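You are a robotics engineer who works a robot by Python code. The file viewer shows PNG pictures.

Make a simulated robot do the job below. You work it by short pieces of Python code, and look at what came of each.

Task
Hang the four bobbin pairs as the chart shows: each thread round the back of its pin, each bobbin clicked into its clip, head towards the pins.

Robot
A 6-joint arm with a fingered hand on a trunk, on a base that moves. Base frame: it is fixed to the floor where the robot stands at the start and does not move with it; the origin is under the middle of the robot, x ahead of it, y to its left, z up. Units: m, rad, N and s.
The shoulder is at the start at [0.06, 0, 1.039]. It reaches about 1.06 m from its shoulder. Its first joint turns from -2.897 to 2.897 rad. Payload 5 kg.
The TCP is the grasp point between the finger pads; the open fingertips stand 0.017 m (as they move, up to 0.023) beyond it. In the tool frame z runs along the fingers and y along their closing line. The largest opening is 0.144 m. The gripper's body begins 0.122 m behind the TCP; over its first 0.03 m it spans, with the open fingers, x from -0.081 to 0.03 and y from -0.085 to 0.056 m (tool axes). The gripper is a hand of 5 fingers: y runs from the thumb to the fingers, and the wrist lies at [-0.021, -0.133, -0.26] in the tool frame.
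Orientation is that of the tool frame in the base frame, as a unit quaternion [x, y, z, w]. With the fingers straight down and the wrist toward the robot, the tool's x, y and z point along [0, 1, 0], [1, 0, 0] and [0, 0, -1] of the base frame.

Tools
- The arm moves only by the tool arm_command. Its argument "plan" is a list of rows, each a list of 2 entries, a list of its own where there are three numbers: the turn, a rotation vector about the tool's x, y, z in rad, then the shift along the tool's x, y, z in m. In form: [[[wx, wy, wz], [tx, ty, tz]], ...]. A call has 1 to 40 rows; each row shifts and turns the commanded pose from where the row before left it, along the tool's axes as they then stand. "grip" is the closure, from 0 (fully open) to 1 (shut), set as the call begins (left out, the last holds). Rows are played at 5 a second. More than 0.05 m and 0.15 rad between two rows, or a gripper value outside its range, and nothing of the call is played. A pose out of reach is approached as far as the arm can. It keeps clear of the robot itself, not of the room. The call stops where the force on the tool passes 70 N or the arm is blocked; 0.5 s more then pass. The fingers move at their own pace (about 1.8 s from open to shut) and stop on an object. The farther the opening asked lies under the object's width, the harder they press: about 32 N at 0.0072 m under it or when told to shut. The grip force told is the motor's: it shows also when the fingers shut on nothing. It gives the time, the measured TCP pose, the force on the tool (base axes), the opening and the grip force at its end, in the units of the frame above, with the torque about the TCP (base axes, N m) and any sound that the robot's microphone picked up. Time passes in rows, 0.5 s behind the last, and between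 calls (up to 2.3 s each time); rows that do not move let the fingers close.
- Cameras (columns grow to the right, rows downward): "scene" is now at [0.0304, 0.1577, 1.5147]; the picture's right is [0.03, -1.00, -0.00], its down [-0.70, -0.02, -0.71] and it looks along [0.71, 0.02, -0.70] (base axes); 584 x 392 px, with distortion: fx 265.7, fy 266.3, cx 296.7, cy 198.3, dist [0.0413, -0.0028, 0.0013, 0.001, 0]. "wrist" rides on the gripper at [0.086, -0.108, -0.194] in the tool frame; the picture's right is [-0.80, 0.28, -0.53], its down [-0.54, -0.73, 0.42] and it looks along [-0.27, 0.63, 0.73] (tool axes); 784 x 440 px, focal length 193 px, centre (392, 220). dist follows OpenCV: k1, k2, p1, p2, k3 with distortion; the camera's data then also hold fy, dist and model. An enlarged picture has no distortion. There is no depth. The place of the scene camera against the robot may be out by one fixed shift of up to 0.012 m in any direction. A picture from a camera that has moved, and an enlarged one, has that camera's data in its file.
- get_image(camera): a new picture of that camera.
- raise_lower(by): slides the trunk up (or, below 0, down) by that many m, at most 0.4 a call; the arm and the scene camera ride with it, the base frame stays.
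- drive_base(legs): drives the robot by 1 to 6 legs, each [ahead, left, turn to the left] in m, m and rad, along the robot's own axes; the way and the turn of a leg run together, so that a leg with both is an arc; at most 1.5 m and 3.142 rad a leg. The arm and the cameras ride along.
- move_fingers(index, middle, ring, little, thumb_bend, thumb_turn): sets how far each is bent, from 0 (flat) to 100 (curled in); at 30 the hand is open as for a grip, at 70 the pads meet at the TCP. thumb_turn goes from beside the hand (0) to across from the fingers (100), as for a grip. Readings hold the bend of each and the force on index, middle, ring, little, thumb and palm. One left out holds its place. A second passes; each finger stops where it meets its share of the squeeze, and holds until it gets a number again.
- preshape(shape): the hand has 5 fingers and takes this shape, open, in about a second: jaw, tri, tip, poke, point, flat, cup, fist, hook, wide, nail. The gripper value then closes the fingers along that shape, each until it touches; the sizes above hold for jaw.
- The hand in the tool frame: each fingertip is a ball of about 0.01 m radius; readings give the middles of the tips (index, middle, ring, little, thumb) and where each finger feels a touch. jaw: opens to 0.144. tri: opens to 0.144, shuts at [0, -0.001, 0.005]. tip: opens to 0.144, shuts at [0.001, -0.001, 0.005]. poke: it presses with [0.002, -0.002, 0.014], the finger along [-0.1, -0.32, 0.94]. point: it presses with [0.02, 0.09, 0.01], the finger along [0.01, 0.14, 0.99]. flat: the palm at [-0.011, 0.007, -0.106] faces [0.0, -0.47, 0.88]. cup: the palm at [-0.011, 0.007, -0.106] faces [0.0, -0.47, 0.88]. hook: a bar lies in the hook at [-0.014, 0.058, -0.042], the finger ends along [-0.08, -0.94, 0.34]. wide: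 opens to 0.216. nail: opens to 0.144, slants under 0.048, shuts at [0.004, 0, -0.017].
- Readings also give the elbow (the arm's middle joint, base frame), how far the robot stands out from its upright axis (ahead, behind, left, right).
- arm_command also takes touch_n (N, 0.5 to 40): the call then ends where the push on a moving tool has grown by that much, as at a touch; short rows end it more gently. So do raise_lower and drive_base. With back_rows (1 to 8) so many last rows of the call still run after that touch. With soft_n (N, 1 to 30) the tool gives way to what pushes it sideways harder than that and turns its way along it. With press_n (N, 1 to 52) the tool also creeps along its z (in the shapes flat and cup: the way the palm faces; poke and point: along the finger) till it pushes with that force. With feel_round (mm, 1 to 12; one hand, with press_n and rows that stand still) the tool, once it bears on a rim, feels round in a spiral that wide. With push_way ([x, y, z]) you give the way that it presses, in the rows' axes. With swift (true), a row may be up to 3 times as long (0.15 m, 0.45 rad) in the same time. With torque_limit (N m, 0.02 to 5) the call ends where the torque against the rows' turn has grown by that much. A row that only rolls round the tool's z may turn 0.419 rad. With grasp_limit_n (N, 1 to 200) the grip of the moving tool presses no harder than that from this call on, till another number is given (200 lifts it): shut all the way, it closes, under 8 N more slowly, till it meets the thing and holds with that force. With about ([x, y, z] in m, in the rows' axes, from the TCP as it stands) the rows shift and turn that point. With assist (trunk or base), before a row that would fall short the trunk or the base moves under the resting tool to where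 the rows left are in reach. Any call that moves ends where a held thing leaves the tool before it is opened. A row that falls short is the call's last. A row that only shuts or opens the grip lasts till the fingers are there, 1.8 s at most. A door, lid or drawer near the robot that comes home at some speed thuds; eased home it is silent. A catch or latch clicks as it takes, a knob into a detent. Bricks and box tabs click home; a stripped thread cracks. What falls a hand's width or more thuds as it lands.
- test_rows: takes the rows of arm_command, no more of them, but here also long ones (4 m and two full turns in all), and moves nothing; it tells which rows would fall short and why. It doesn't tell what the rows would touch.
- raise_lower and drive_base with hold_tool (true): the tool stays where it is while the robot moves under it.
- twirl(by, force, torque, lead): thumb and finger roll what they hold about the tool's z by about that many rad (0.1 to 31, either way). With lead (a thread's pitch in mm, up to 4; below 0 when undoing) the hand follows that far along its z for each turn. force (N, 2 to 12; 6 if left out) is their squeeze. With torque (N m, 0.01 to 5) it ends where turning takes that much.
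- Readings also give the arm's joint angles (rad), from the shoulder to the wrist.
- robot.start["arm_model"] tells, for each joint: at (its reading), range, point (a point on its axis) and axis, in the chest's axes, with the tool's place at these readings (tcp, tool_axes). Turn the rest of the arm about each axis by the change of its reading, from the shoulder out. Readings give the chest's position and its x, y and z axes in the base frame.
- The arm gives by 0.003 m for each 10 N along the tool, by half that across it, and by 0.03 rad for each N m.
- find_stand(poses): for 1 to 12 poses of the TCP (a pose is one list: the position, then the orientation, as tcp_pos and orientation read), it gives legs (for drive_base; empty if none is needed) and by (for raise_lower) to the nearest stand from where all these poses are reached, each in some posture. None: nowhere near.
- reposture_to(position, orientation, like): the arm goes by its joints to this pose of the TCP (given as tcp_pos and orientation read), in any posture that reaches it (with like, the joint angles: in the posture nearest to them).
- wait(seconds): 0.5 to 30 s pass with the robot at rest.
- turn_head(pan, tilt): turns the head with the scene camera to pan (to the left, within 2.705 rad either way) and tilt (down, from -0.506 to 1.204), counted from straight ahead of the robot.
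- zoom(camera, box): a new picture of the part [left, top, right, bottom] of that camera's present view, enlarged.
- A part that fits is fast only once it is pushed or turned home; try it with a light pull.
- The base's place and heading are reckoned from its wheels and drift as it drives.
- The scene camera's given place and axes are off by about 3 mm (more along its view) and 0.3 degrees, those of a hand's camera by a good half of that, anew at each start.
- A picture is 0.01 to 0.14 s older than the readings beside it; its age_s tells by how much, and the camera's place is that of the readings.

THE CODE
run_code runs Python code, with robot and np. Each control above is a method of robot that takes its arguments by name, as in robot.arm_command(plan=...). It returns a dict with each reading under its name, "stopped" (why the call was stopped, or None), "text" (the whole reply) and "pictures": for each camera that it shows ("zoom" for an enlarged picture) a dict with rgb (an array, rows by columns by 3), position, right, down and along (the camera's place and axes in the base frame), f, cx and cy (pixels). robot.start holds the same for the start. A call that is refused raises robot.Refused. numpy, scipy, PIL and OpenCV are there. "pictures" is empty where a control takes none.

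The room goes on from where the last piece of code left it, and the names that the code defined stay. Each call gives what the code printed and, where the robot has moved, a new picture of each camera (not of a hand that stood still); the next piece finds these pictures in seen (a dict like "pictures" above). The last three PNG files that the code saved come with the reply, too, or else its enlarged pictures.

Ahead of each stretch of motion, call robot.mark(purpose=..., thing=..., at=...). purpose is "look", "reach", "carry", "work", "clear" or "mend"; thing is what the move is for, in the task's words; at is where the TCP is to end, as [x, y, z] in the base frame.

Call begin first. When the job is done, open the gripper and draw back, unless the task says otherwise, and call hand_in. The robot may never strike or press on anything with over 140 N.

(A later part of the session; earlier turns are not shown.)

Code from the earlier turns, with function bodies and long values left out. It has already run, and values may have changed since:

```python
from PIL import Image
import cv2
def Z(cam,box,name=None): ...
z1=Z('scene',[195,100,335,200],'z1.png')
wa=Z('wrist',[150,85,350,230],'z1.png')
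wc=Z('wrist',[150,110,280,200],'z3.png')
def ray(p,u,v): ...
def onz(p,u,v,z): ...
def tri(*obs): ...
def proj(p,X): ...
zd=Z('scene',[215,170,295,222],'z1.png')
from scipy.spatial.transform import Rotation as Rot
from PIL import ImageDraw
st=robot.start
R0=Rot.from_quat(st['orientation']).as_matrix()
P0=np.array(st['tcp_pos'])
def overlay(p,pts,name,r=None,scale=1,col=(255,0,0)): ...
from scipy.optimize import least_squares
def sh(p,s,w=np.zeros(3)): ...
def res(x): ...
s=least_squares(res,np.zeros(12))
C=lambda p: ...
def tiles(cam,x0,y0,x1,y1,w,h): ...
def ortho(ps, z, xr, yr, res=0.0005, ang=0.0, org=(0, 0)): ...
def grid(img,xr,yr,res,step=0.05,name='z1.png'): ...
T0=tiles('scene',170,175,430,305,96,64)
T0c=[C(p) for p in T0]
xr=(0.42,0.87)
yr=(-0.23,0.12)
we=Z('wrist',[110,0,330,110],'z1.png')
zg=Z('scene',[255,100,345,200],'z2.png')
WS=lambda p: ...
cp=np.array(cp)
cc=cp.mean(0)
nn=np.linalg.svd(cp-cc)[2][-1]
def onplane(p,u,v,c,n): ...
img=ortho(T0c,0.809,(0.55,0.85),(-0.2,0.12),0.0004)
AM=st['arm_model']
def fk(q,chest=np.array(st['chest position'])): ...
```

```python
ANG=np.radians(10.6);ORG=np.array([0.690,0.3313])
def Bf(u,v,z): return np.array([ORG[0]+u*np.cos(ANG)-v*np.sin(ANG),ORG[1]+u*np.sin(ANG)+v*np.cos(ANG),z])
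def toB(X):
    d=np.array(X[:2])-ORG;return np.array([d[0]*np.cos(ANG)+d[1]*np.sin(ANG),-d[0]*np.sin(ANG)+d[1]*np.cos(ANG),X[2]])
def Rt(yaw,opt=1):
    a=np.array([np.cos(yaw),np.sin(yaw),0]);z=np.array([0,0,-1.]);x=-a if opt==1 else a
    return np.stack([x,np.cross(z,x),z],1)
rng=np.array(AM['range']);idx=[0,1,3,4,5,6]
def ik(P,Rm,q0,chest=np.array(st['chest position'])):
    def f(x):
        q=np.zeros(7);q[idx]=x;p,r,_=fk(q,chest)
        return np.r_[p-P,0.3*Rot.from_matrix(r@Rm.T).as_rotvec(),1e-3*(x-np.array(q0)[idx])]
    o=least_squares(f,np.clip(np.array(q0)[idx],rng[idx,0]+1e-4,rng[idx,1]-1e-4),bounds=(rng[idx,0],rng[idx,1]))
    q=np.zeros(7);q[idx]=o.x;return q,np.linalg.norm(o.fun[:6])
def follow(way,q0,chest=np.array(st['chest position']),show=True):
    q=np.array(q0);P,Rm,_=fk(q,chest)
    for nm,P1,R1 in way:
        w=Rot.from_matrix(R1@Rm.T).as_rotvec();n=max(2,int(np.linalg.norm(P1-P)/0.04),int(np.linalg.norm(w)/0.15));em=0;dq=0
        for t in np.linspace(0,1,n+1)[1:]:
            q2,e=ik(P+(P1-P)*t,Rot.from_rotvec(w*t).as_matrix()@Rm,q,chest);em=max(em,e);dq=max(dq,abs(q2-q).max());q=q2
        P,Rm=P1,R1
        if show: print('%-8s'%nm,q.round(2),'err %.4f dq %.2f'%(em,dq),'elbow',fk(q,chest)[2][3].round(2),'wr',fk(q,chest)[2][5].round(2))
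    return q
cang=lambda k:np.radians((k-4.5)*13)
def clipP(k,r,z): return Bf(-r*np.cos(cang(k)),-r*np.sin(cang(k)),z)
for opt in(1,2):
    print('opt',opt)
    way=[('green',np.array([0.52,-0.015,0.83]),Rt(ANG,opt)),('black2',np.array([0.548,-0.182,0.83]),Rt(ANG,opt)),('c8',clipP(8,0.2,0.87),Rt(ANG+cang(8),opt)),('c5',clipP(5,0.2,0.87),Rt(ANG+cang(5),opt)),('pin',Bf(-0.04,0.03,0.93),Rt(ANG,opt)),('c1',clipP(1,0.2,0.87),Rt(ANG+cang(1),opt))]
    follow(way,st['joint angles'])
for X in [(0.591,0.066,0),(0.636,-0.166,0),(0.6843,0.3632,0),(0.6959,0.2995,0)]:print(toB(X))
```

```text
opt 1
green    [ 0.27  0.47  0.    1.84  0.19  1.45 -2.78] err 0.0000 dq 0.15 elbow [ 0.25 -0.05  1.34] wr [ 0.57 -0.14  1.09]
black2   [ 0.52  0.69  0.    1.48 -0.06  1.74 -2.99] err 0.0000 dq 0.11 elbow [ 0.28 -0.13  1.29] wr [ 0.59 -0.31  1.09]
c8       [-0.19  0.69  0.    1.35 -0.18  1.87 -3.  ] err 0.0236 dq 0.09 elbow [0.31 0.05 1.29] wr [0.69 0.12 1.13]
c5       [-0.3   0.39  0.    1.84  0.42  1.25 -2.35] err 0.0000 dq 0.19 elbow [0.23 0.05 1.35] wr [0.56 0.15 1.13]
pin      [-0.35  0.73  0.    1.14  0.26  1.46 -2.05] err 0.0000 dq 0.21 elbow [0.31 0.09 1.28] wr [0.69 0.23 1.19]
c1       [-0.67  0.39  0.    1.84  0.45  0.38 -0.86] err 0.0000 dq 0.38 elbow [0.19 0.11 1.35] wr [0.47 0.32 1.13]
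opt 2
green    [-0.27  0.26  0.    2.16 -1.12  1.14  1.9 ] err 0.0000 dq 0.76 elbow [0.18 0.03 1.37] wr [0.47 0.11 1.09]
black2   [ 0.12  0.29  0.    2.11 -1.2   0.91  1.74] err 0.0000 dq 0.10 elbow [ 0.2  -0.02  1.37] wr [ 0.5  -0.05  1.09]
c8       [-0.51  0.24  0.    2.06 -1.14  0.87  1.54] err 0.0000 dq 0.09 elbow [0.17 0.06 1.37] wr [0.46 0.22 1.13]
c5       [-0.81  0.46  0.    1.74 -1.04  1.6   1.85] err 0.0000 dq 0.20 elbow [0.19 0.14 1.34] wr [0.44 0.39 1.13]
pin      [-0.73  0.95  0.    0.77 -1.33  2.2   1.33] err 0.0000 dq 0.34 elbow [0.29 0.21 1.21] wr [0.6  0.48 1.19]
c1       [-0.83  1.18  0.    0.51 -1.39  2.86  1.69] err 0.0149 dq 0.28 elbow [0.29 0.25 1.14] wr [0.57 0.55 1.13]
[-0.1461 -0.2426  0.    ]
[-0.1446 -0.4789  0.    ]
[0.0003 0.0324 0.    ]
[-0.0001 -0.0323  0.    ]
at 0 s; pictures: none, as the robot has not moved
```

```python
ch0=np.array(st['chest position'])
def ways(opt):
    return [('green',np.array([0.52,-0.015,0.83]),Rt(ANG,opt)),('black2',np.array([0.548,-0.182,0.825]),Rt(ANG,opt)),('c8',clipP(8,0.2,0.865),Rt(ANG+cang(8),opt)),('c5',clipP(5,0.2,0.865),Rt(ANG+cang(5),opt)),('pin',Bf(-0.03,0.06,0.93),Rt(ANG,opt)),('c1',clipP(1,0.2,0.865),Rt(ANG+cang(1),opt)),('c1up',clipP(1,0.2,0.97),Rt(ANG+cang(1),opt))]
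for opt,dc in[(2,(0,0,0.12)),(2,(0,0.15,0.12)),(2,(0,0.15,0)),(1,(0,0,0.12)),(1,(0,0,-0.1)),(1,(0,-0.1,0))]:
    print('opt',opt,dc);follow(ways(opt),st['joint angles'],ch0+np.array(dc))
```

```text
opt 2 (0, 0, 0.12)
green    [-0.27  0.54  0.    2.15 -1.24  0.93  2.25] err 0.0000 dq 0.92 elbow [0.27 0.06 1.44] wr [0.47 0.11 1.09]
black2   [ 0.12  0.58  0.    2.1  -1.44  0.76  2.16] err 0.0000 dq 0.10 elbow [ 0.28 -0.03  1.43] wr [ 0.5  -0.05  1.09]
c8       [-0.51  0.49  0.    2.09 -1.4   0.71  1.98] err 0.0000 dq 0.09 elbow [0.24 0.1  1.45] wr [0.46 0.22 1.13]
c5       [-0.81  0.67  0.    1.77 -1.    1.35  2.09] err 0.0000 dq 0.17 elbow [0.23 0.18 1.41] wr [0.44 0.39 1.13]
pin      [-0.76  1.17  0.    0.67 -1.23  2.06  1.49] err 0.0000 dq 0.41 elbow [0.31 0.23 1.26] wr [0.6  0.51 1.19]
c1       [-0.83  1.5   0.    0.21 -1.39  2.86  1.69] err 0.0042 dq 0.30 elbow [0.3  0.26 1.14] wr [0.58 0.56 1.13]
c1up     [-0.83  1.22  0.    0.47 -1.39  2.86  1.69] err 0.0115 dq 0.14 elbow [0.3  0.25 1.24] wr [0.57 0.56 1.23]
opt 2 (0, 0.15, 0.12)
green    [ 0.09  0.52  0.    2.2  -1.46  0.76  2.23] err 0.0001 dq 1.21 elbow [0.27 0.13 1.45] wr [0.47 0.11 1.09]
black2   [ 0.43  0.64  0.    1.96 -1.51  0.61  2.01] err 0.0000 dq 0.10 elbow [0.28 0.05 1.42] wr [ 0.5  -0.05  1.09]
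c8       [-0.18  0.4   0.    2.25 -1.71  0.5   2.12] err 0.0000 dq 0.08 elbow [0.23 0.18 1.47] wr [0.46 0.22 1.13]
c5       [-0.57  0.49  0.    2.1  -1.1   1.1   2.16] err 0.0000 dq 0.19 elbow [0.23 0.26 1.45] wr [0.44 0.39 1.13]
pin      [-0.59  0.81  0.    1.31 -1.08  1.61  1.73] err 0.0000 dq 0.23 elbow [0.3  0.31 1.37] wr [0.6  0.51 1.19]
c1       [-0.67  0.96  0.    1.22 -0.8   1.93  2.28] err 0.0000 dq 0.13 elbow [0.3  0.34 1.33] wr [0.58 0.57 1.13]
c1up     [-0.67  0.81  0.    1.21 -0.93  2.17  2.12] err 0.0000 dq 0.13 elbow [0.28 0.33 1.37] wr [0.58 0.57 1.23]
opt 2 (0, 0.15, 0)
green    [ 0.09  0.23  0.    2.2  -1.21  0.91  1.79] err 0.0000 dq 0.71 elbow [0.18 0.14 1.37] wr [0.47 0.11 1.09]
black2   [ 0.43  0.39  0.    1.97 -1.19  0.72  1.57] err 0.0000 dq 0.10 elbow [0.22 0.08 1.35] wr [ 0.5  -0.05  1.09]
c8       [-0.18  0.12  0.    2.23 -1.16  0.6   1.45] err 0.0000 dq 0.08 elbow [0.14 0.16 1.39] wr [0.46 0.22 1.13]
c5       [-0.57  0.24  0.    2.07 -1.07  1.34  1.87] err 0.0000 dq 0.20 elbow [0.16 0.22 1.37] wr [0.44 0.39 1.13]
pin      [-0.59  0.68  0.    1.23 -1.17  1.85  1.5 ] err 0.0000 dq 0.26 elbow [0.27 0.29 1.29] wr [0.6  0.51 1.19]
c1       [-0.67  0.8   0.    1.2  -0.96  2.21  2.09] err 0.0000 dq 0.15 elbow [0.28 0.32 1.26] wr [0.58 0.57 1.13]
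c1up     [-0.67  0.71  0.    1.07 -1.25  2.6   1.77] err 0.0000 dq 0.22 elbow [0.27 0.31 1.28] wr [0.58 0.57 1.23]
opt 1 (0, 0, 0.12)
green    [ 0.27  0.7   0.    1.83  0.34  1.23 -2.85] err 0.0000 dq 0.16 elbow [ 0.31 -0.07  1.4 ] wr [ 0.57 -0.14  1.09]
black2   [ 0.52  0.89  0.    1.47  0.06  1.51 -2.99] err 0.0000 dq 0.11 elbow [ 0.32 -0.15  1.35] wr [ 0.59 -0.31  1.09]
c8       [-0.19  0.89  0.    1.35 -0.08  1.66 -3.  ] err 0.0170 dq 0.09 elbow [0.35 0.06 1.35] wr [0.69 0.12 1.13]
c5       [-0.3   0.62  0.    1.86  0.61  1.04 -2.51] err 0.0000 dq 0.18 elbow [0.29 0.07 1.42] wr [0.56 0.15 1.13]
pin      [-0.39  0.91  0.    1.14  0.38  1.26 -2.08] err 0.0000 dq 0.22 elbow [0.34 0.11 1.35] wr [0.69 0.26 1.19]
c1       [-0.67  0.62  0.    1.86  1.31  0.2  -1.64] err 0.0000 dq 0.27 elbow [0.25 0.15 1.42] wr [0.47 0.32 1.13]
c1up     [-0.67  0.42  0.    1.85  0.54  0.34 -0.92] err 0.0000 dq 0.47 elbow [0.2  0.11 1.46] wr [0.47 0.32 1.23]
opt 1 (0, 0, -0.1)
green    [ 0.27  0.32  0.    1.77  0.07  1.68 -2.74] err 0.0000 dq 0.14 elbow [ 0.2  -0.04  1.26] wr [ 0.57 -0.14  1.09]
black2   [ 0.52  0.57  0.    1.42 -0.16  1.95 -3.  ] err 0.0030 dq 0.11 elbow [ 0.25 -0.11  1.22] wr [ 0.59 -0.31  1.09]
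c8       [-0.2   0.58  0.    1.29 -0.27  2.06 -3.  ] err 0.0341 dq 0.09 elbow [0.28 0.04 1.21] wr [0.68 0.13 1.13]
c5       [-0.3   0.28  0.    1.75  0.28  1.44 -2.27] err 0.0000 dq 0.23 elbow [0.19 0.04 1.27] wr [0.56 0.15 1.13]
pin      [-0.39  0.77  0.    0.84  0.12  1.7  -1.95] err 0.0000 dq 0.30 elbow [0.31 0.1  1.17] wr [0.69 0.26 1.19]
c1       [-0.67  0.28  0.    1.75  0.2   0.6  -0.69] err 0.0000 dq 0.36 elbow [0.17 0.08 1.27] wr [0.47 0.32 1.13]
c1up     [-0.67  0.21  0.    1.57  0.02  0.88 -0.65] err 0.0000 dq 0.14 elbow [0.15 0.07 1.28] wr [0.47 0.32 1.23]
opt 1 (0, -0.1, 0)
green    [ 0.08  0.43  0.    1.9   0.33  1.32 -2.62] err 0.0000 dq 0.14 elbow [ 0.24 -0.12  1.34] wr [ 0.57 -0.14  1.09]
black2   [ 0.37  0.59  0.    1.66  0.09  1.57 -2.85] err 0.0000 dq 0.08 elbow [ 0.27 -0.18  1.31] wr [ 0.59 -0.31  1.09]
c8       [-0.32  0.81  0.    1.18 -0.13  1.93 -2.96] err 0.0000 dq 0.13 elbow [ 0.33 -0.01  1.26] wr [0.7  0.11 1.13]
c5       [-0.47  0.49  0.    1.7   0.47  1.16 -2.18] err 0.0000 dq 0.21 elbow [ 0.24 -0.01  1.33] wr [0.56 0.15 1.13]
pin      [-0.51  0.99  0.    0.71  0.2   1.52 -1.82] err 0.0000 dq 0.35 elbow [0.34 0.06 1.2 ] wr [0.69 0.26 1.19]
c1       [-0.81  0.57  0.    1.58  0.16  0.42 -0.48] err 0.0000 dq 0.44 elbow [0.21 0.06 1.32] wr [0.47 0.32 1.13]
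c1up     [-0.81  0.45  0.    1.48  0.    0.67 -0.44] err 0.0000 dq 0.13 elbow [0.19 0.04 1.34] wr [0.47 0.32 1.23]
at 0 s; pictures: none, as the robot has not moved
```

```python
print(robot.test_rows(plan=[[[0,0,-1.57],[0,0.9,0]]])['text'])
def Rg(yaw,roll=0,pitch=0):
    # roll about the bobbin axis (+: hand leans to the right/thumb side), pitch about the closing line (+: hand leans back toward the tail)
    a=np.array([np.cos(yaw),np.sin(yaw),0]);l=np.array([-np.sin(yaw),np.cos(yaw),0])
    return Rot.from_rotvec(a*roll).as_matrix()@Rot.from_rotvec(-l*pitch).as_matrix()@Rt(yaw,1)
qg=np.array([0.27,0.47,0,1.84,0.19,1.45,-2.78])
rng_=rng.copy();rng[6]=[-4,4]
for roll in(-0.25,0,0.25):
  for pitch in(-0.2,0,0.2,0.35):
    out=[]
    for P,y in[(np.array([0.548,-0.182,0.825]),ANG),(clipP(8,0.2,0.865),ANG+cang(8)),(clipP(7,0.2,0.865),ANG+cang(7)),(clipP(1,0.2,0.865),ANG+cang(1))]:
        q,e=ik(P,Rg(y,roll,pitch),qg);out.append('%s'%q[4:].round(2)+(' X' if e>1e-3 else ''))
    print(roll,pitch,out)
rng[:]=rng_
```

```text
would fall short: row 1 (row 1: the arm is stretched; short by 0.55 m and 0.96 rad; no clear posture reaches the last pose from here; with assist the robot looks for a place from which the rows are in reach)
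fingertips at the last pose, as now bent (base frame): [[1.289, -0.241, 1.033], [1.314, -0.24, 1.032], [1.337, -0.239, 1.038], [1.359, -0.242, 1.064], [1.298, -0.405, 1.035]]
-0.25 -0.2 ['[-0.24  1.63 -2.64]', '[-0.37  1.82 -2.79]', '[-0.21  1.68 -2.52]', '[ 0.19  0.88 -0.75]']
-0.25 0 ['[-0.06  1.42 -2.76]', '[-0.18  1.61 -2.89]', '[-0.04  1.45 -2.62]', '[-0.04  0.77 -0.56]']
-0.25 0.2 ['[ 0.13  1.25 -2.96]', '[ 0.01  1.44 -3.06]', '[ 0.15  1.25 -2.78]', '[-0.34  0.7  -0.32]']
-0.25 0.35 ['[ 0.29  1.17 -3.15]', '[ 0.15  1.36 -3.23]', '[ 0.31  1.14 -2.96]', '[-0.61  0.69 -0.12]']
0 -0.2 ['[-0.24  1.94 -2.9 ]', '[-0.42  2.18 -3.06]', '[-0.17  1.93 -2.77]', '[ 0.74  0.58 -1.17]']
0 0 ['[-0.05  1.73 -2.99]', '[-0.21  1.95 -3.12]', '[ 0.02  1.71 -2.85]', '[ 0.47  0.37 -0.87]']
0 0.2 ['[ 0.13  1.57 -3.15]', '[-0.02  1.78 -3.24]', '[ 0.21  1.53 -3.  ]', '[-0.26  0.25 -0.14]']
0 0.35 ['[ 0.27  1.49 -3.31]', '[ 0.11  1.7  -3.37]', '[ 0.35  1.43 -3.15]', '[ 2.31 -0.3  -2.48]']
0.25 -0.2 ['[-0.33  2.3  -3.17]', '[-0.66  2.7  -3.46]', '[-0.19  2.23 -3.01]', '[ 1.55  0.56 -2.02]']
0.25 0 ['[-0.11  2.07 -3.21]', '[-0.33  2.35 -3.36]', '[ 0.02  1.99 -3.06]', '[ 1.94  0.32 -2.32]']
0.25 0.2 ['[ 0.08  1.9  -3.31]', '[-0.1   2.15 -3.41]', '[ 0.2   1.82 -3.18]', '[ 2.86  0.21 -3.23] X']
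0.25 0.35 ['[ 0.21  1.81 -3.43]', '[ 0.04  2.04 -3.5 ]', '[ 0.34  1.72 -3.3 ]', '[ 0.73 -0.34 -0.83]']
at 0 s; pictures: scene, wrist
```

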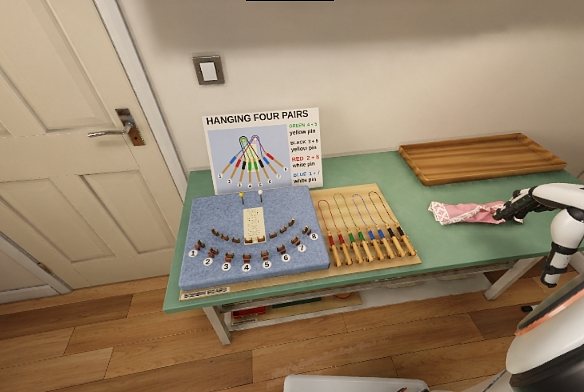

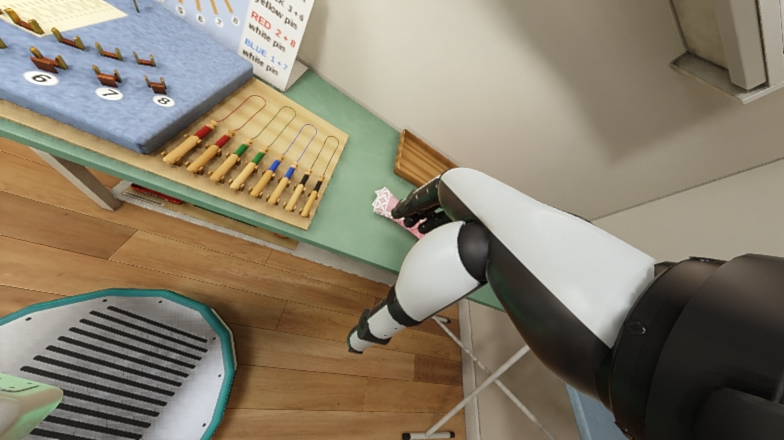

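```python
from scipy.interpolate import CubicSpline, PchipInterpolator
LAST={'r':robot.start}
def note(r,show=True):
    LAST['r']=r
    if show:
        print('t',r['time_s'],'stop',r['stopped'],'tcp',np.array(r['tcp_pos']),'B',toB(r['tcp_pos']),'F',r['force'],'w',r['grip_width'],'gf',r['grasp_force'],'ff',r['finger forces'])
        extra=[l for l in r['text'].split('\n') if not any(l.startswith(k) for k in('time_s','tcp_pos','orientation','force:','ft_torque','grip_width','grasp_force','shape','bend','finger forces','fingertips','joint angles','elbow','trunk','robot x','stands','chest','head pan'))]
        if extra: print('   ',extra)
    return r
def pose():
    r=LAST['r'];return np.array(r['tcp_pos']),Rot.from_quat(r['orientation']).as_matrix()
def rows_from(poses,P,Rm):
    rows=[]
    for P1,R1 in poses:
        rows.append([Rot.from_matrix(Rm.T@R1).as_rotvec().tolist(),(Rm.T@(P1-P)).tolist()]);P,Rm=P1,R1
    return rows
def path(way,v=0.04,w=0.12,start=None,ease=True):
    P,Rm=start if start is not None else pose()
    Ps=[P]+[np.array(a,float) for a,b in way];Rs=[Rm]+[b for a,b in way]
    rv=np.array([Rot.from_matrix(r@Rm.T).as_rotvec() for r in Rs]);Ps=np.array(Ps)
    seg=np.maximum(np.linalg.norm(np.diff(Ps,axis=0),axis=1)/v,np.linalg.norm(np.diff(rv,axis=0),axis=1)/w)+1e-6
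    t=np.r_[0,np.cumsum(seg)];f=PchipInterpolator(t,np.c_[Ps,rv]) if len(t)>2 else (lambda x:np.c_[Ps,rv][0]+np.outer(np.array(x)/t[-1],np.c_[Ps,rv][1]-np.c_[Ps,rv][0]))
    tt=np.linspace(0,t[-1],600);Y=f(tt)
    ds=np.maximum(np.linalg.norm(np.diff(Y[:,:3],axis=0),axis=1)/v,np.linalg.norm(np.diff(Y[:,3:],axis=0),axis=1)/w);S=np.r_[0,np.cumsum(ds)]
    n=int(np.ceil(S[-1]+(1.6 if ease else 0)-1e-6));n=max(n,1);wts=np.ones(n)
    if ease and n>=4: wts[0]=0.45;wts[-1]=0.3;wts[-2]=0.7
    sv=np.cumsum(wts)/wts.sum()*S[-1]
    Y=f(np.interp(sv,S,tt))
    return [(y[:3],Rot.from_rotvec(y[3:]).as_matrix()@Rm) for y in Y]
def go(way,v=0.04,w=0.12,test=False,ease=True,still=0,**kw):
    ps=path(way,v,w,ease=ease);rows=rows_from(ps,*pose())+[[[0,0,0],[0,0,0]]]*still
    if test: print(len(rows),robot.test_rows(plan=rows)['text']);return ps
    return note(robot.arm_command(plan=rows,**kw))
def tipsW(r=None):
    r=r or LAST['r'];Rm=Rot.from_quat(r['orientation']).as_matrix();return np.array([np.array(r['tcp_pos'])+Rm@np.array(t) for t in r['fingertips']])
G3=np.array([0.513,-0.017,0.821])
way=[(np.array([0.49,-0.10,0.985]),Rg(ANG-0.35)),(G3+[0,0,0.085],Rg(ANG))]
go(way,test=True)
robot.mark(purpose='reach',thing='left green bobbin',at=(G3+[0,0,0.01]).tolist())
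note(robot.preshape(shape='tip'))
r=go(way,grip=0.86);print(r['text'])
```

```text
17 every row is in reach
fingertips at the last pose, as now bent (base frame): [[0.487, 0.061, 0.902], [0.512, 0.067, 0.901], [0.534, 0.072, 0.907], [0.556, 0.073, 0.933], [0.527, -0.098, 0.903]]
t 0.9 stop None tcp [ 0.3991 -0.3202  1.0386] B [-0.4058 -0.5869  1.0386] F [-1.0, 0.1, 0.1] w 0.1397 gf 0.0 ff [0.0, 0.0, 0.0, 0.0, 0.0, 0.0]
t 5.0 stop None tcp [ 0.5136 -0.0171  0.9052] B [-0.2375 -0.31    0.9052] F [-0.9, 0.3, 0.3] w 0.0216 gf 0.1 ff [0.0, 0.0, 0.0, 0.0, 0.1, 0.0]
    ["joints allow a turn about the tool's z of: [1.571, -0.175]"]
time_s: 5.0
tcp_pos: [0.5136, -0.0171, 0.9052]
orientation: [-0.093, 0.996, 0.003, 0.001]
force: [-0.9, 0.3, 0.3]
ft_torque: [0.02, 0.0, 0.0]
grip_width: 0.0216
grasp_force: 0.1
shape: tip
bend: [65.0, 93.0, 95.0, 96.0, 64.0, 100.0]
finger forces: [0.0, 0.0, 0.0, 0.0, 0.1, 0.0]
fingertips: [[0.0008, 0.0197, 0.0051], [-0.0124, -0.0049, -0.0657], [-0.0361, -0.0099, -0.0791], [-0.0524, -0.0118, -0.0881], [0.0001, -0.021, 0.004]]
joint angles: [0.284, 0.339, 0.0, 1.819, 0.103, 1.62, -2.765]
elbow: [0.2105, -0.0438, 1.3555]
joints allow a turn about the tool's z of: [1.571, -0.175]
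trunk travel left (down, up): [-0.448, 0.142]
robot x, y, heading: [0.0047, -0.0019, -0.0]
stands out: [0.625, 0.319, 0.319, 0.319]
chest position: [0.0016, 0.0008, 1.0385]
chest axes: [[1.0, 0.0001, -0.001], [-0.0001, 1.0, -0.0001], [0.001, 0.0001, 1.0]]
head pan, tilt: [0.026, 0.78]
at 5 s; pictures: scene, wrist
```

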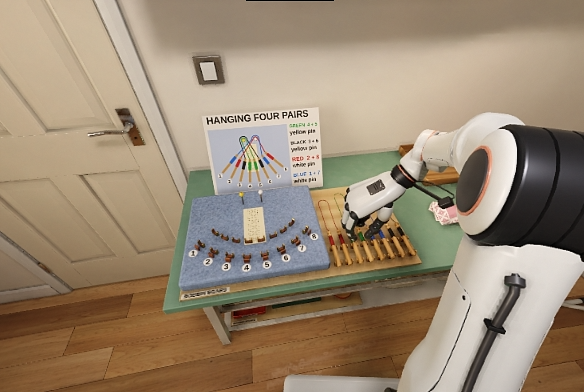

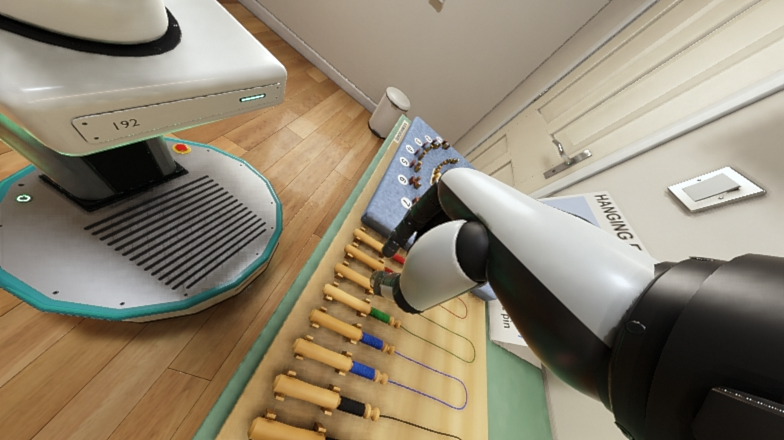

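```python
h1a=Z('wrist',[300,220,440,320],'z1.png')
h1b=Z('wrist',[260,290,420,420],'z2.png')
h1s=Z('scene',[325,195,410,270])
overlay(C(h1s),tipsW()[[0,4]],'z3.png',0.01,2)
```

```text
at 5 s; pictures: z1.png, z2.png, z3.png
```

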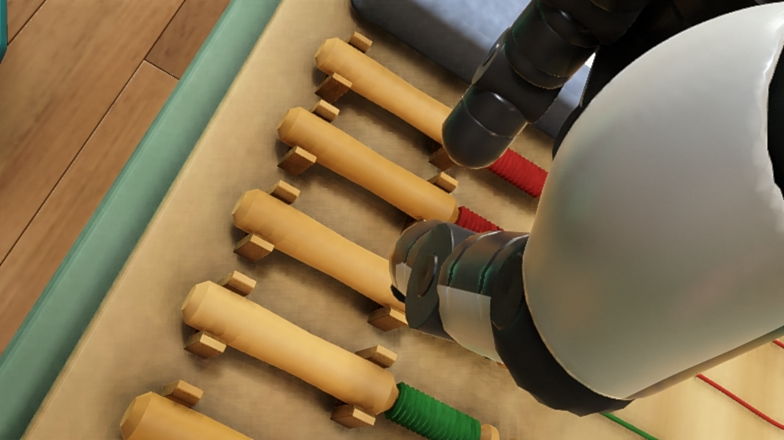

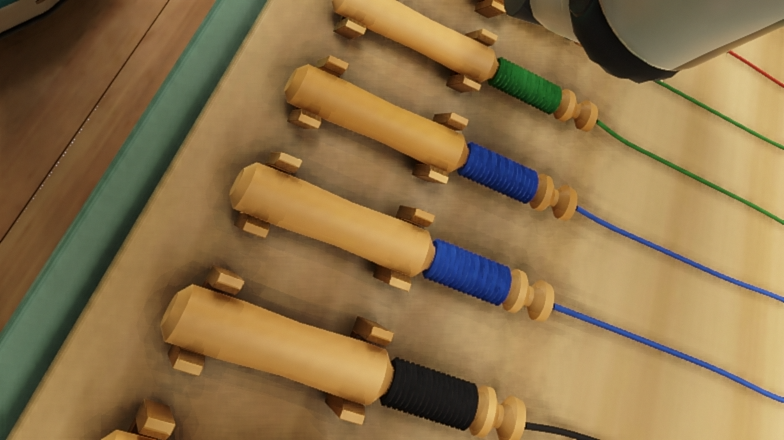

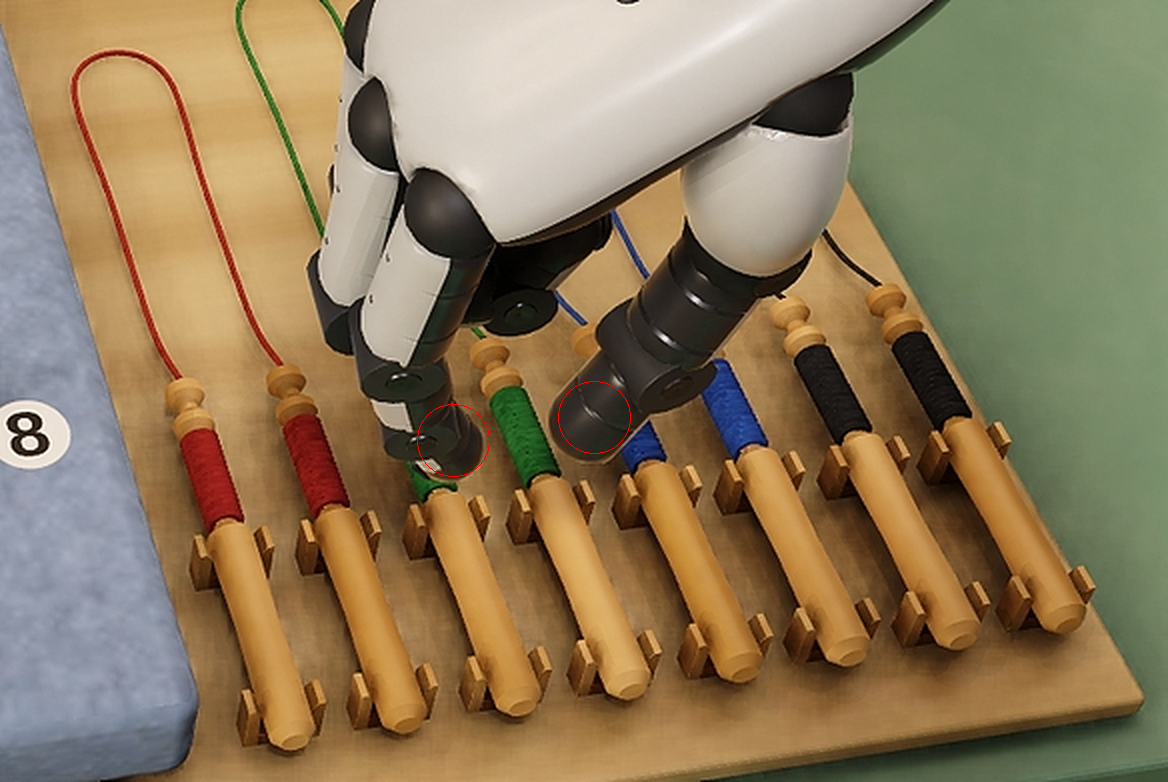

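```python
P,Rm=pose()
def inT(X):
    P,Rm=pose();return Rm.T@(X-P)
for n,a,b in[('thumb joint',(686/2,384/2),(427,275)),('index DIP',(420/2,441/2),(488,62))]:
    X,e=tri((C(h1s),*a),(h1a,*b));print(n,inT(X),e)
def virt(ps,pos,R,f,W,H):
    # re-render pictures from the same viewpoint along new axes (R columns: right, down, along)
    u,v=np.meshgrid(np.arange(W)-W/2,np.arange(H)-H/2);D=np.stack([u/f,v/f,np.ones_like(u)],-1)@R.T
    img=np.zeros((H,W,3),np.uint8);best=np.full((H,W),-1.0)
    for p in ps:
        zz=D@p['along'];uu=p['cx']+p['f']*(D@p['right'])/zz;vv=p['cy']+p['f']*(D@p['down'])/zz
        h,w=p['rgb'].shape[:2];m=np.minimum(np.minimum(uu,w-1-uu),np.minimum(vv,h-1-vv));m[zz<0]=-5
        im=cv2.remap(p['rgb'],uu.astype(np.float32),vv.astype(np.float32),cv2.INTER_CUBIC);k=(m>best)&(m>0);img[k]=im[k];best[k]=m[k]
    return dict(rgb=img,position=pos,right=R[:,0],down=R[:,1],along=R[:,2],f=f,cx=W/2,cy=H/2)
def orthoB(ps,z,ur,vr,res=0.0002,step=0.02,name='z1.png'):
    return grid(ortho(ps,z,ur,vr,res,ANG,ORG),ur,vr,res,step,name)
TW1=tiles('wrist',230,200,480,440,130,73)
orthoB(TW1,0.821,(-0.30,-0.12),(-0.50,-0.22),name='z1.png')
orthoB(T0c,0.821,(-0.30,-0.12),(-0.50,-0.22),name='z2.png')
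```

```text
thumb joint [ 0.0123 -0.0376 -0.0219] [0.0006, 0.0006]
index DIP [ 0.0094  0.0332 -0.0066] [0.0013, 0.0013]
at 5 s; pictures: z1.png, z2.png
```

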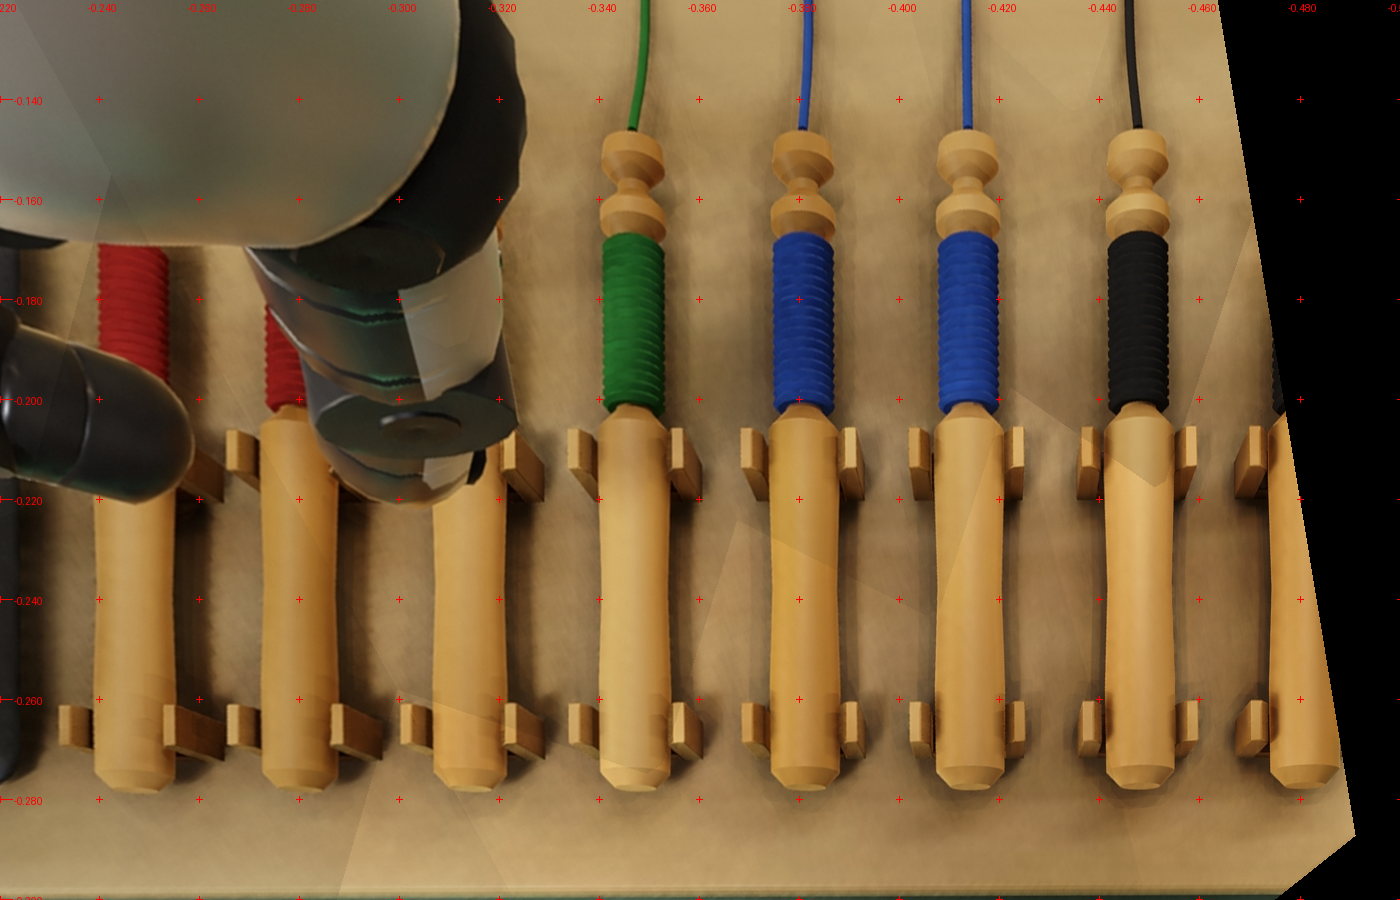

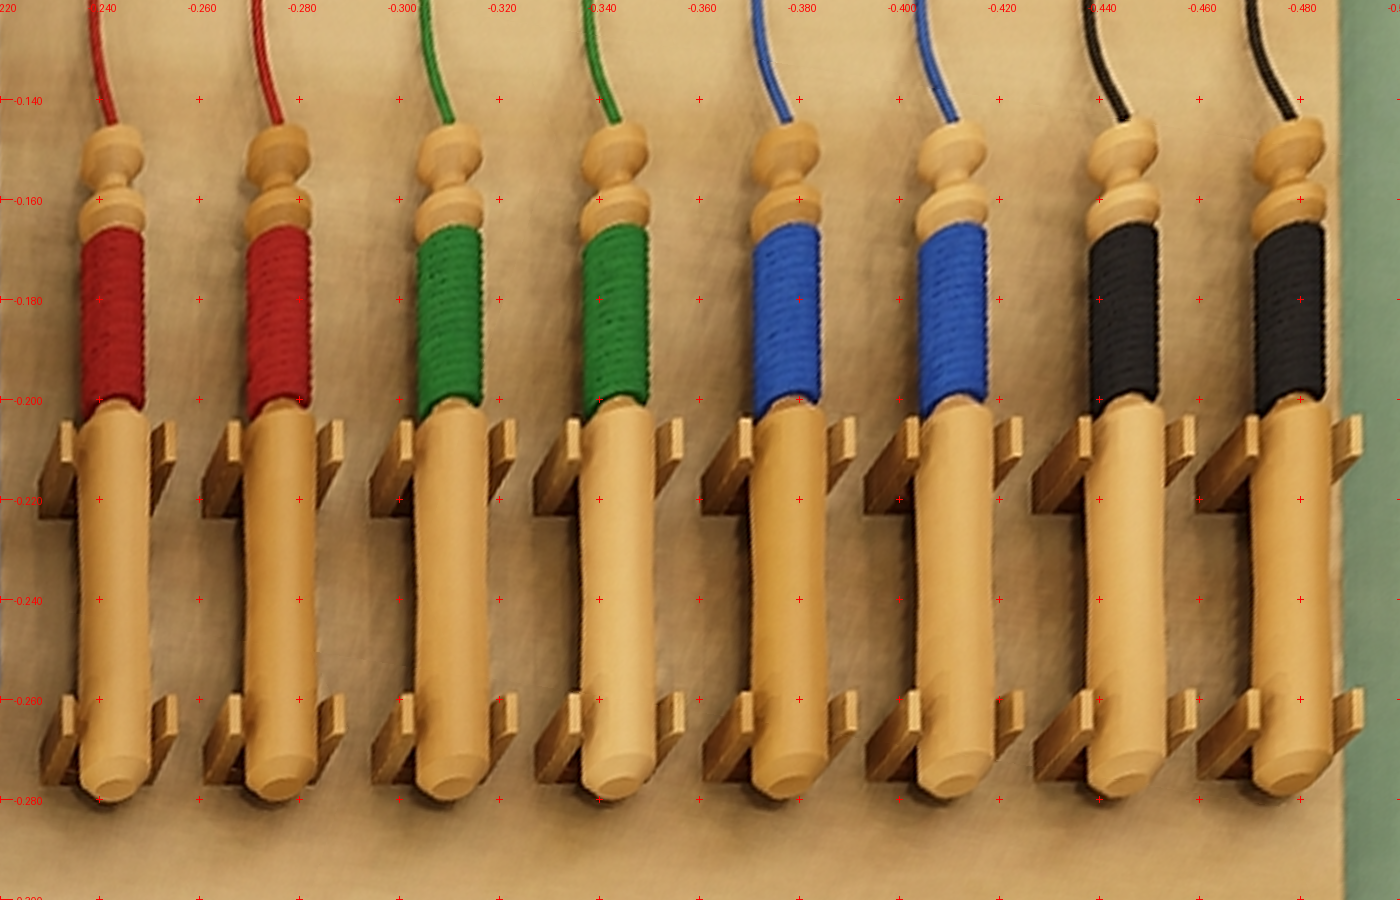

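```python
h1c=Z('wrist',[360,235,430,305])
overlay(h1c,tipsW()[[0,4]],'z1.png',0.01,2)
print({k:v for k,v in h1c.items() if k!='rgb'});print({k:v for k,v in h1s.items() if k!='rgb'})
print('cam in tool',inT(h1c['position']),Rm.T@h1c['along'],Rm.T@h1c['right'])
w0=robot.start['pictures']['wrist'];print('cam in tool 0',R0.T@(w0['position']-P0),R0.T@w0['along'],R0.T@w0['right'])
T1=tiles('scene',170,175,430,305,96,64)
a=ortho(T0c,0.848,(-0.28,0.06),(-0.2,0.2),0.0004,ANG,ORG);b=ortho([C(p) for p in T1],0.848,(-0.28,0.06),(-0.2,0.2),0.0004,ANG,ORG)
g=lambda x:cv2.cvtColor(x,cv2.COLOR_RGB2GRAY).astype(np.float32)
print('scene shift px',cv2.phaseCorrelate(g(a),g(b)))
h1d=Z('wrist',[385,115,475,215],'z2.png')
```

```text
{'position': array([ 0.4489, -0.1403,  1.0985]), 'right': array([0.7299, 0.4232, 0.5368]), 'down': array([ 0.6673, -0.6114, -0.4254]), 'along': array([ 0.1481,  0.6686, -0.7287]), 'f': 1213.6, 'cx': 373.1, 'cy': -94.3, 'age_s': 0.044}
{'position': array([0.0316, 0.1584, 1.5146]), 'right': array([ 0.0271, -0.9996,  0.0001]), 'down': array([-0.7034, -0.0191, -0.7105]), 'along': array([ 0.7103,  0.0192, -0.7036]), 'f': 1395.3, 'cx': -77.0, 'cy': 17.5, 'age_s': 0.037}
cam in tool [ 0.0859 -0.108  -0.1941] [-0.2675  0.6254  0.733 ] [-0.797   0.2839 -0.5331]
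cam in tool 0 [ 0.0846 -0.1099 -0.1944] [-0.265   0.6272  0.7325] [-0.7974  0.2846 -0.532 ]
scene shift px ((-0.13501701950525558, -0.13454739507648128), 0.89990306769477)
at 5 s; pictures: z1.png, z2.png
```

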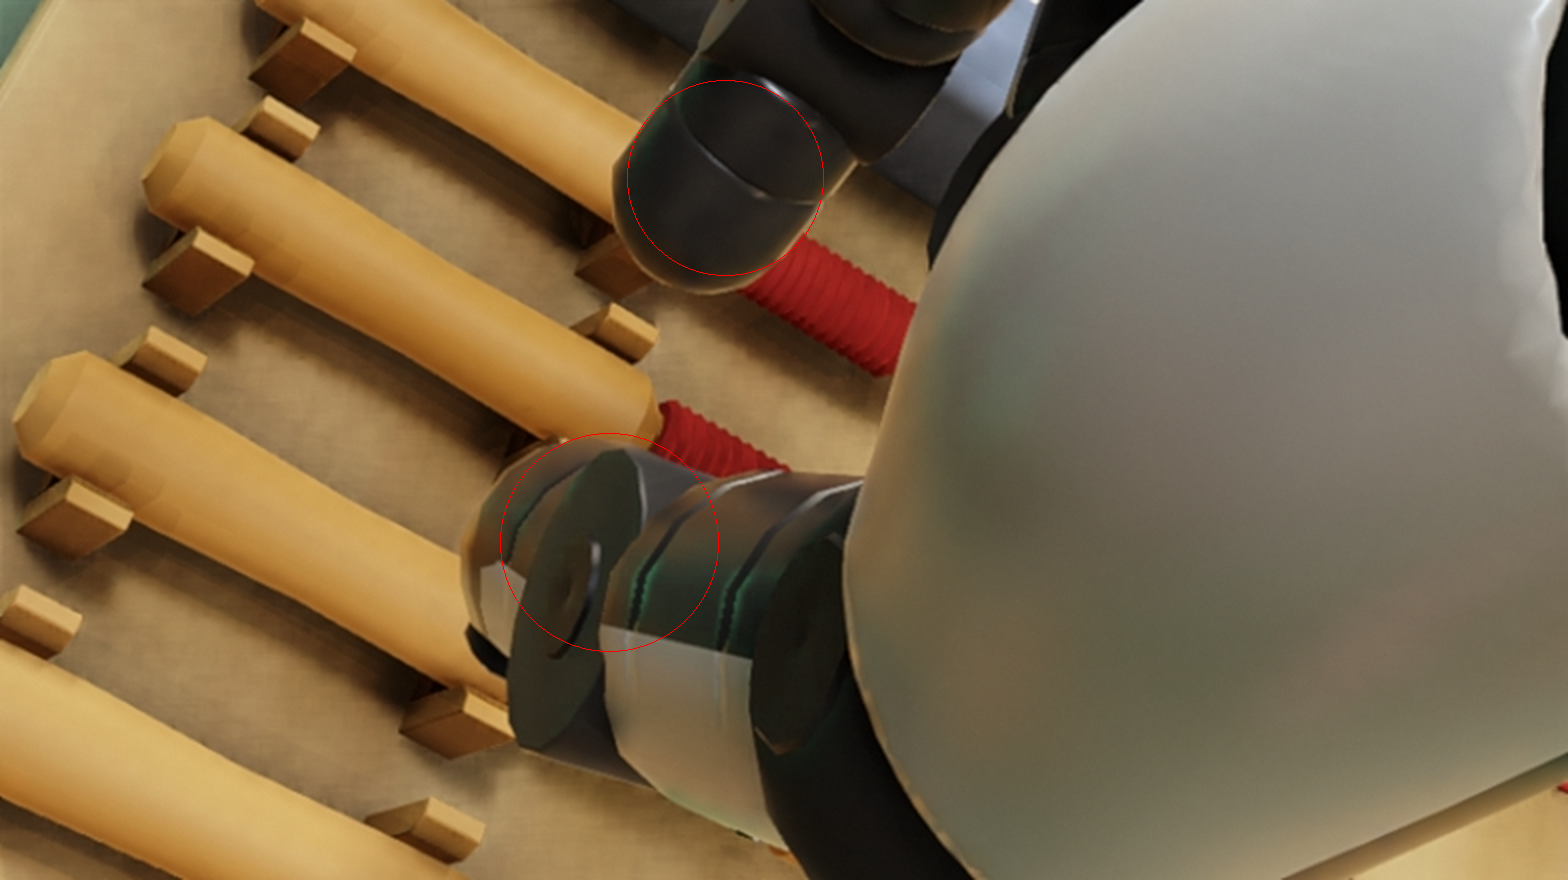

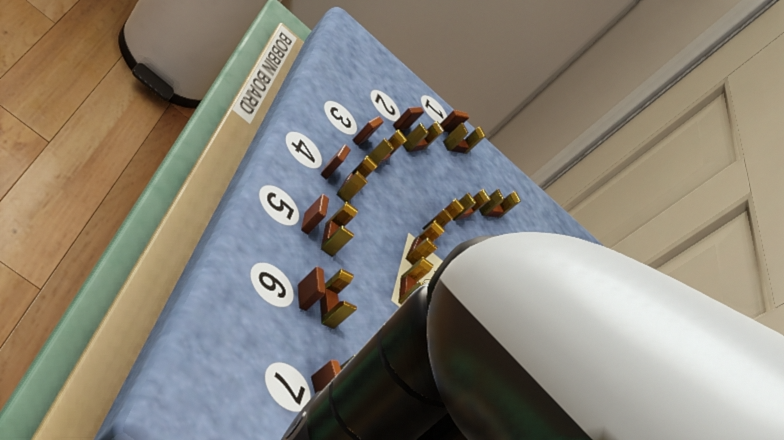

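```python
orthoB([wa,wc],0.821,(-0.30,-0.12),(-0.50,-0.22),name='z1.png')
orthoB(T0c,0.848,(-0.27,0.03),(-0.22,0.22),res=0.0003,name='z2.png')
orthoB([h1d],0.848,(-0.27,0.03),(-0.22,0.22),res=0.0003,name='z3.png')
```

```text
at 5 s; pictures: z1.png, z2.png, z3.png
```

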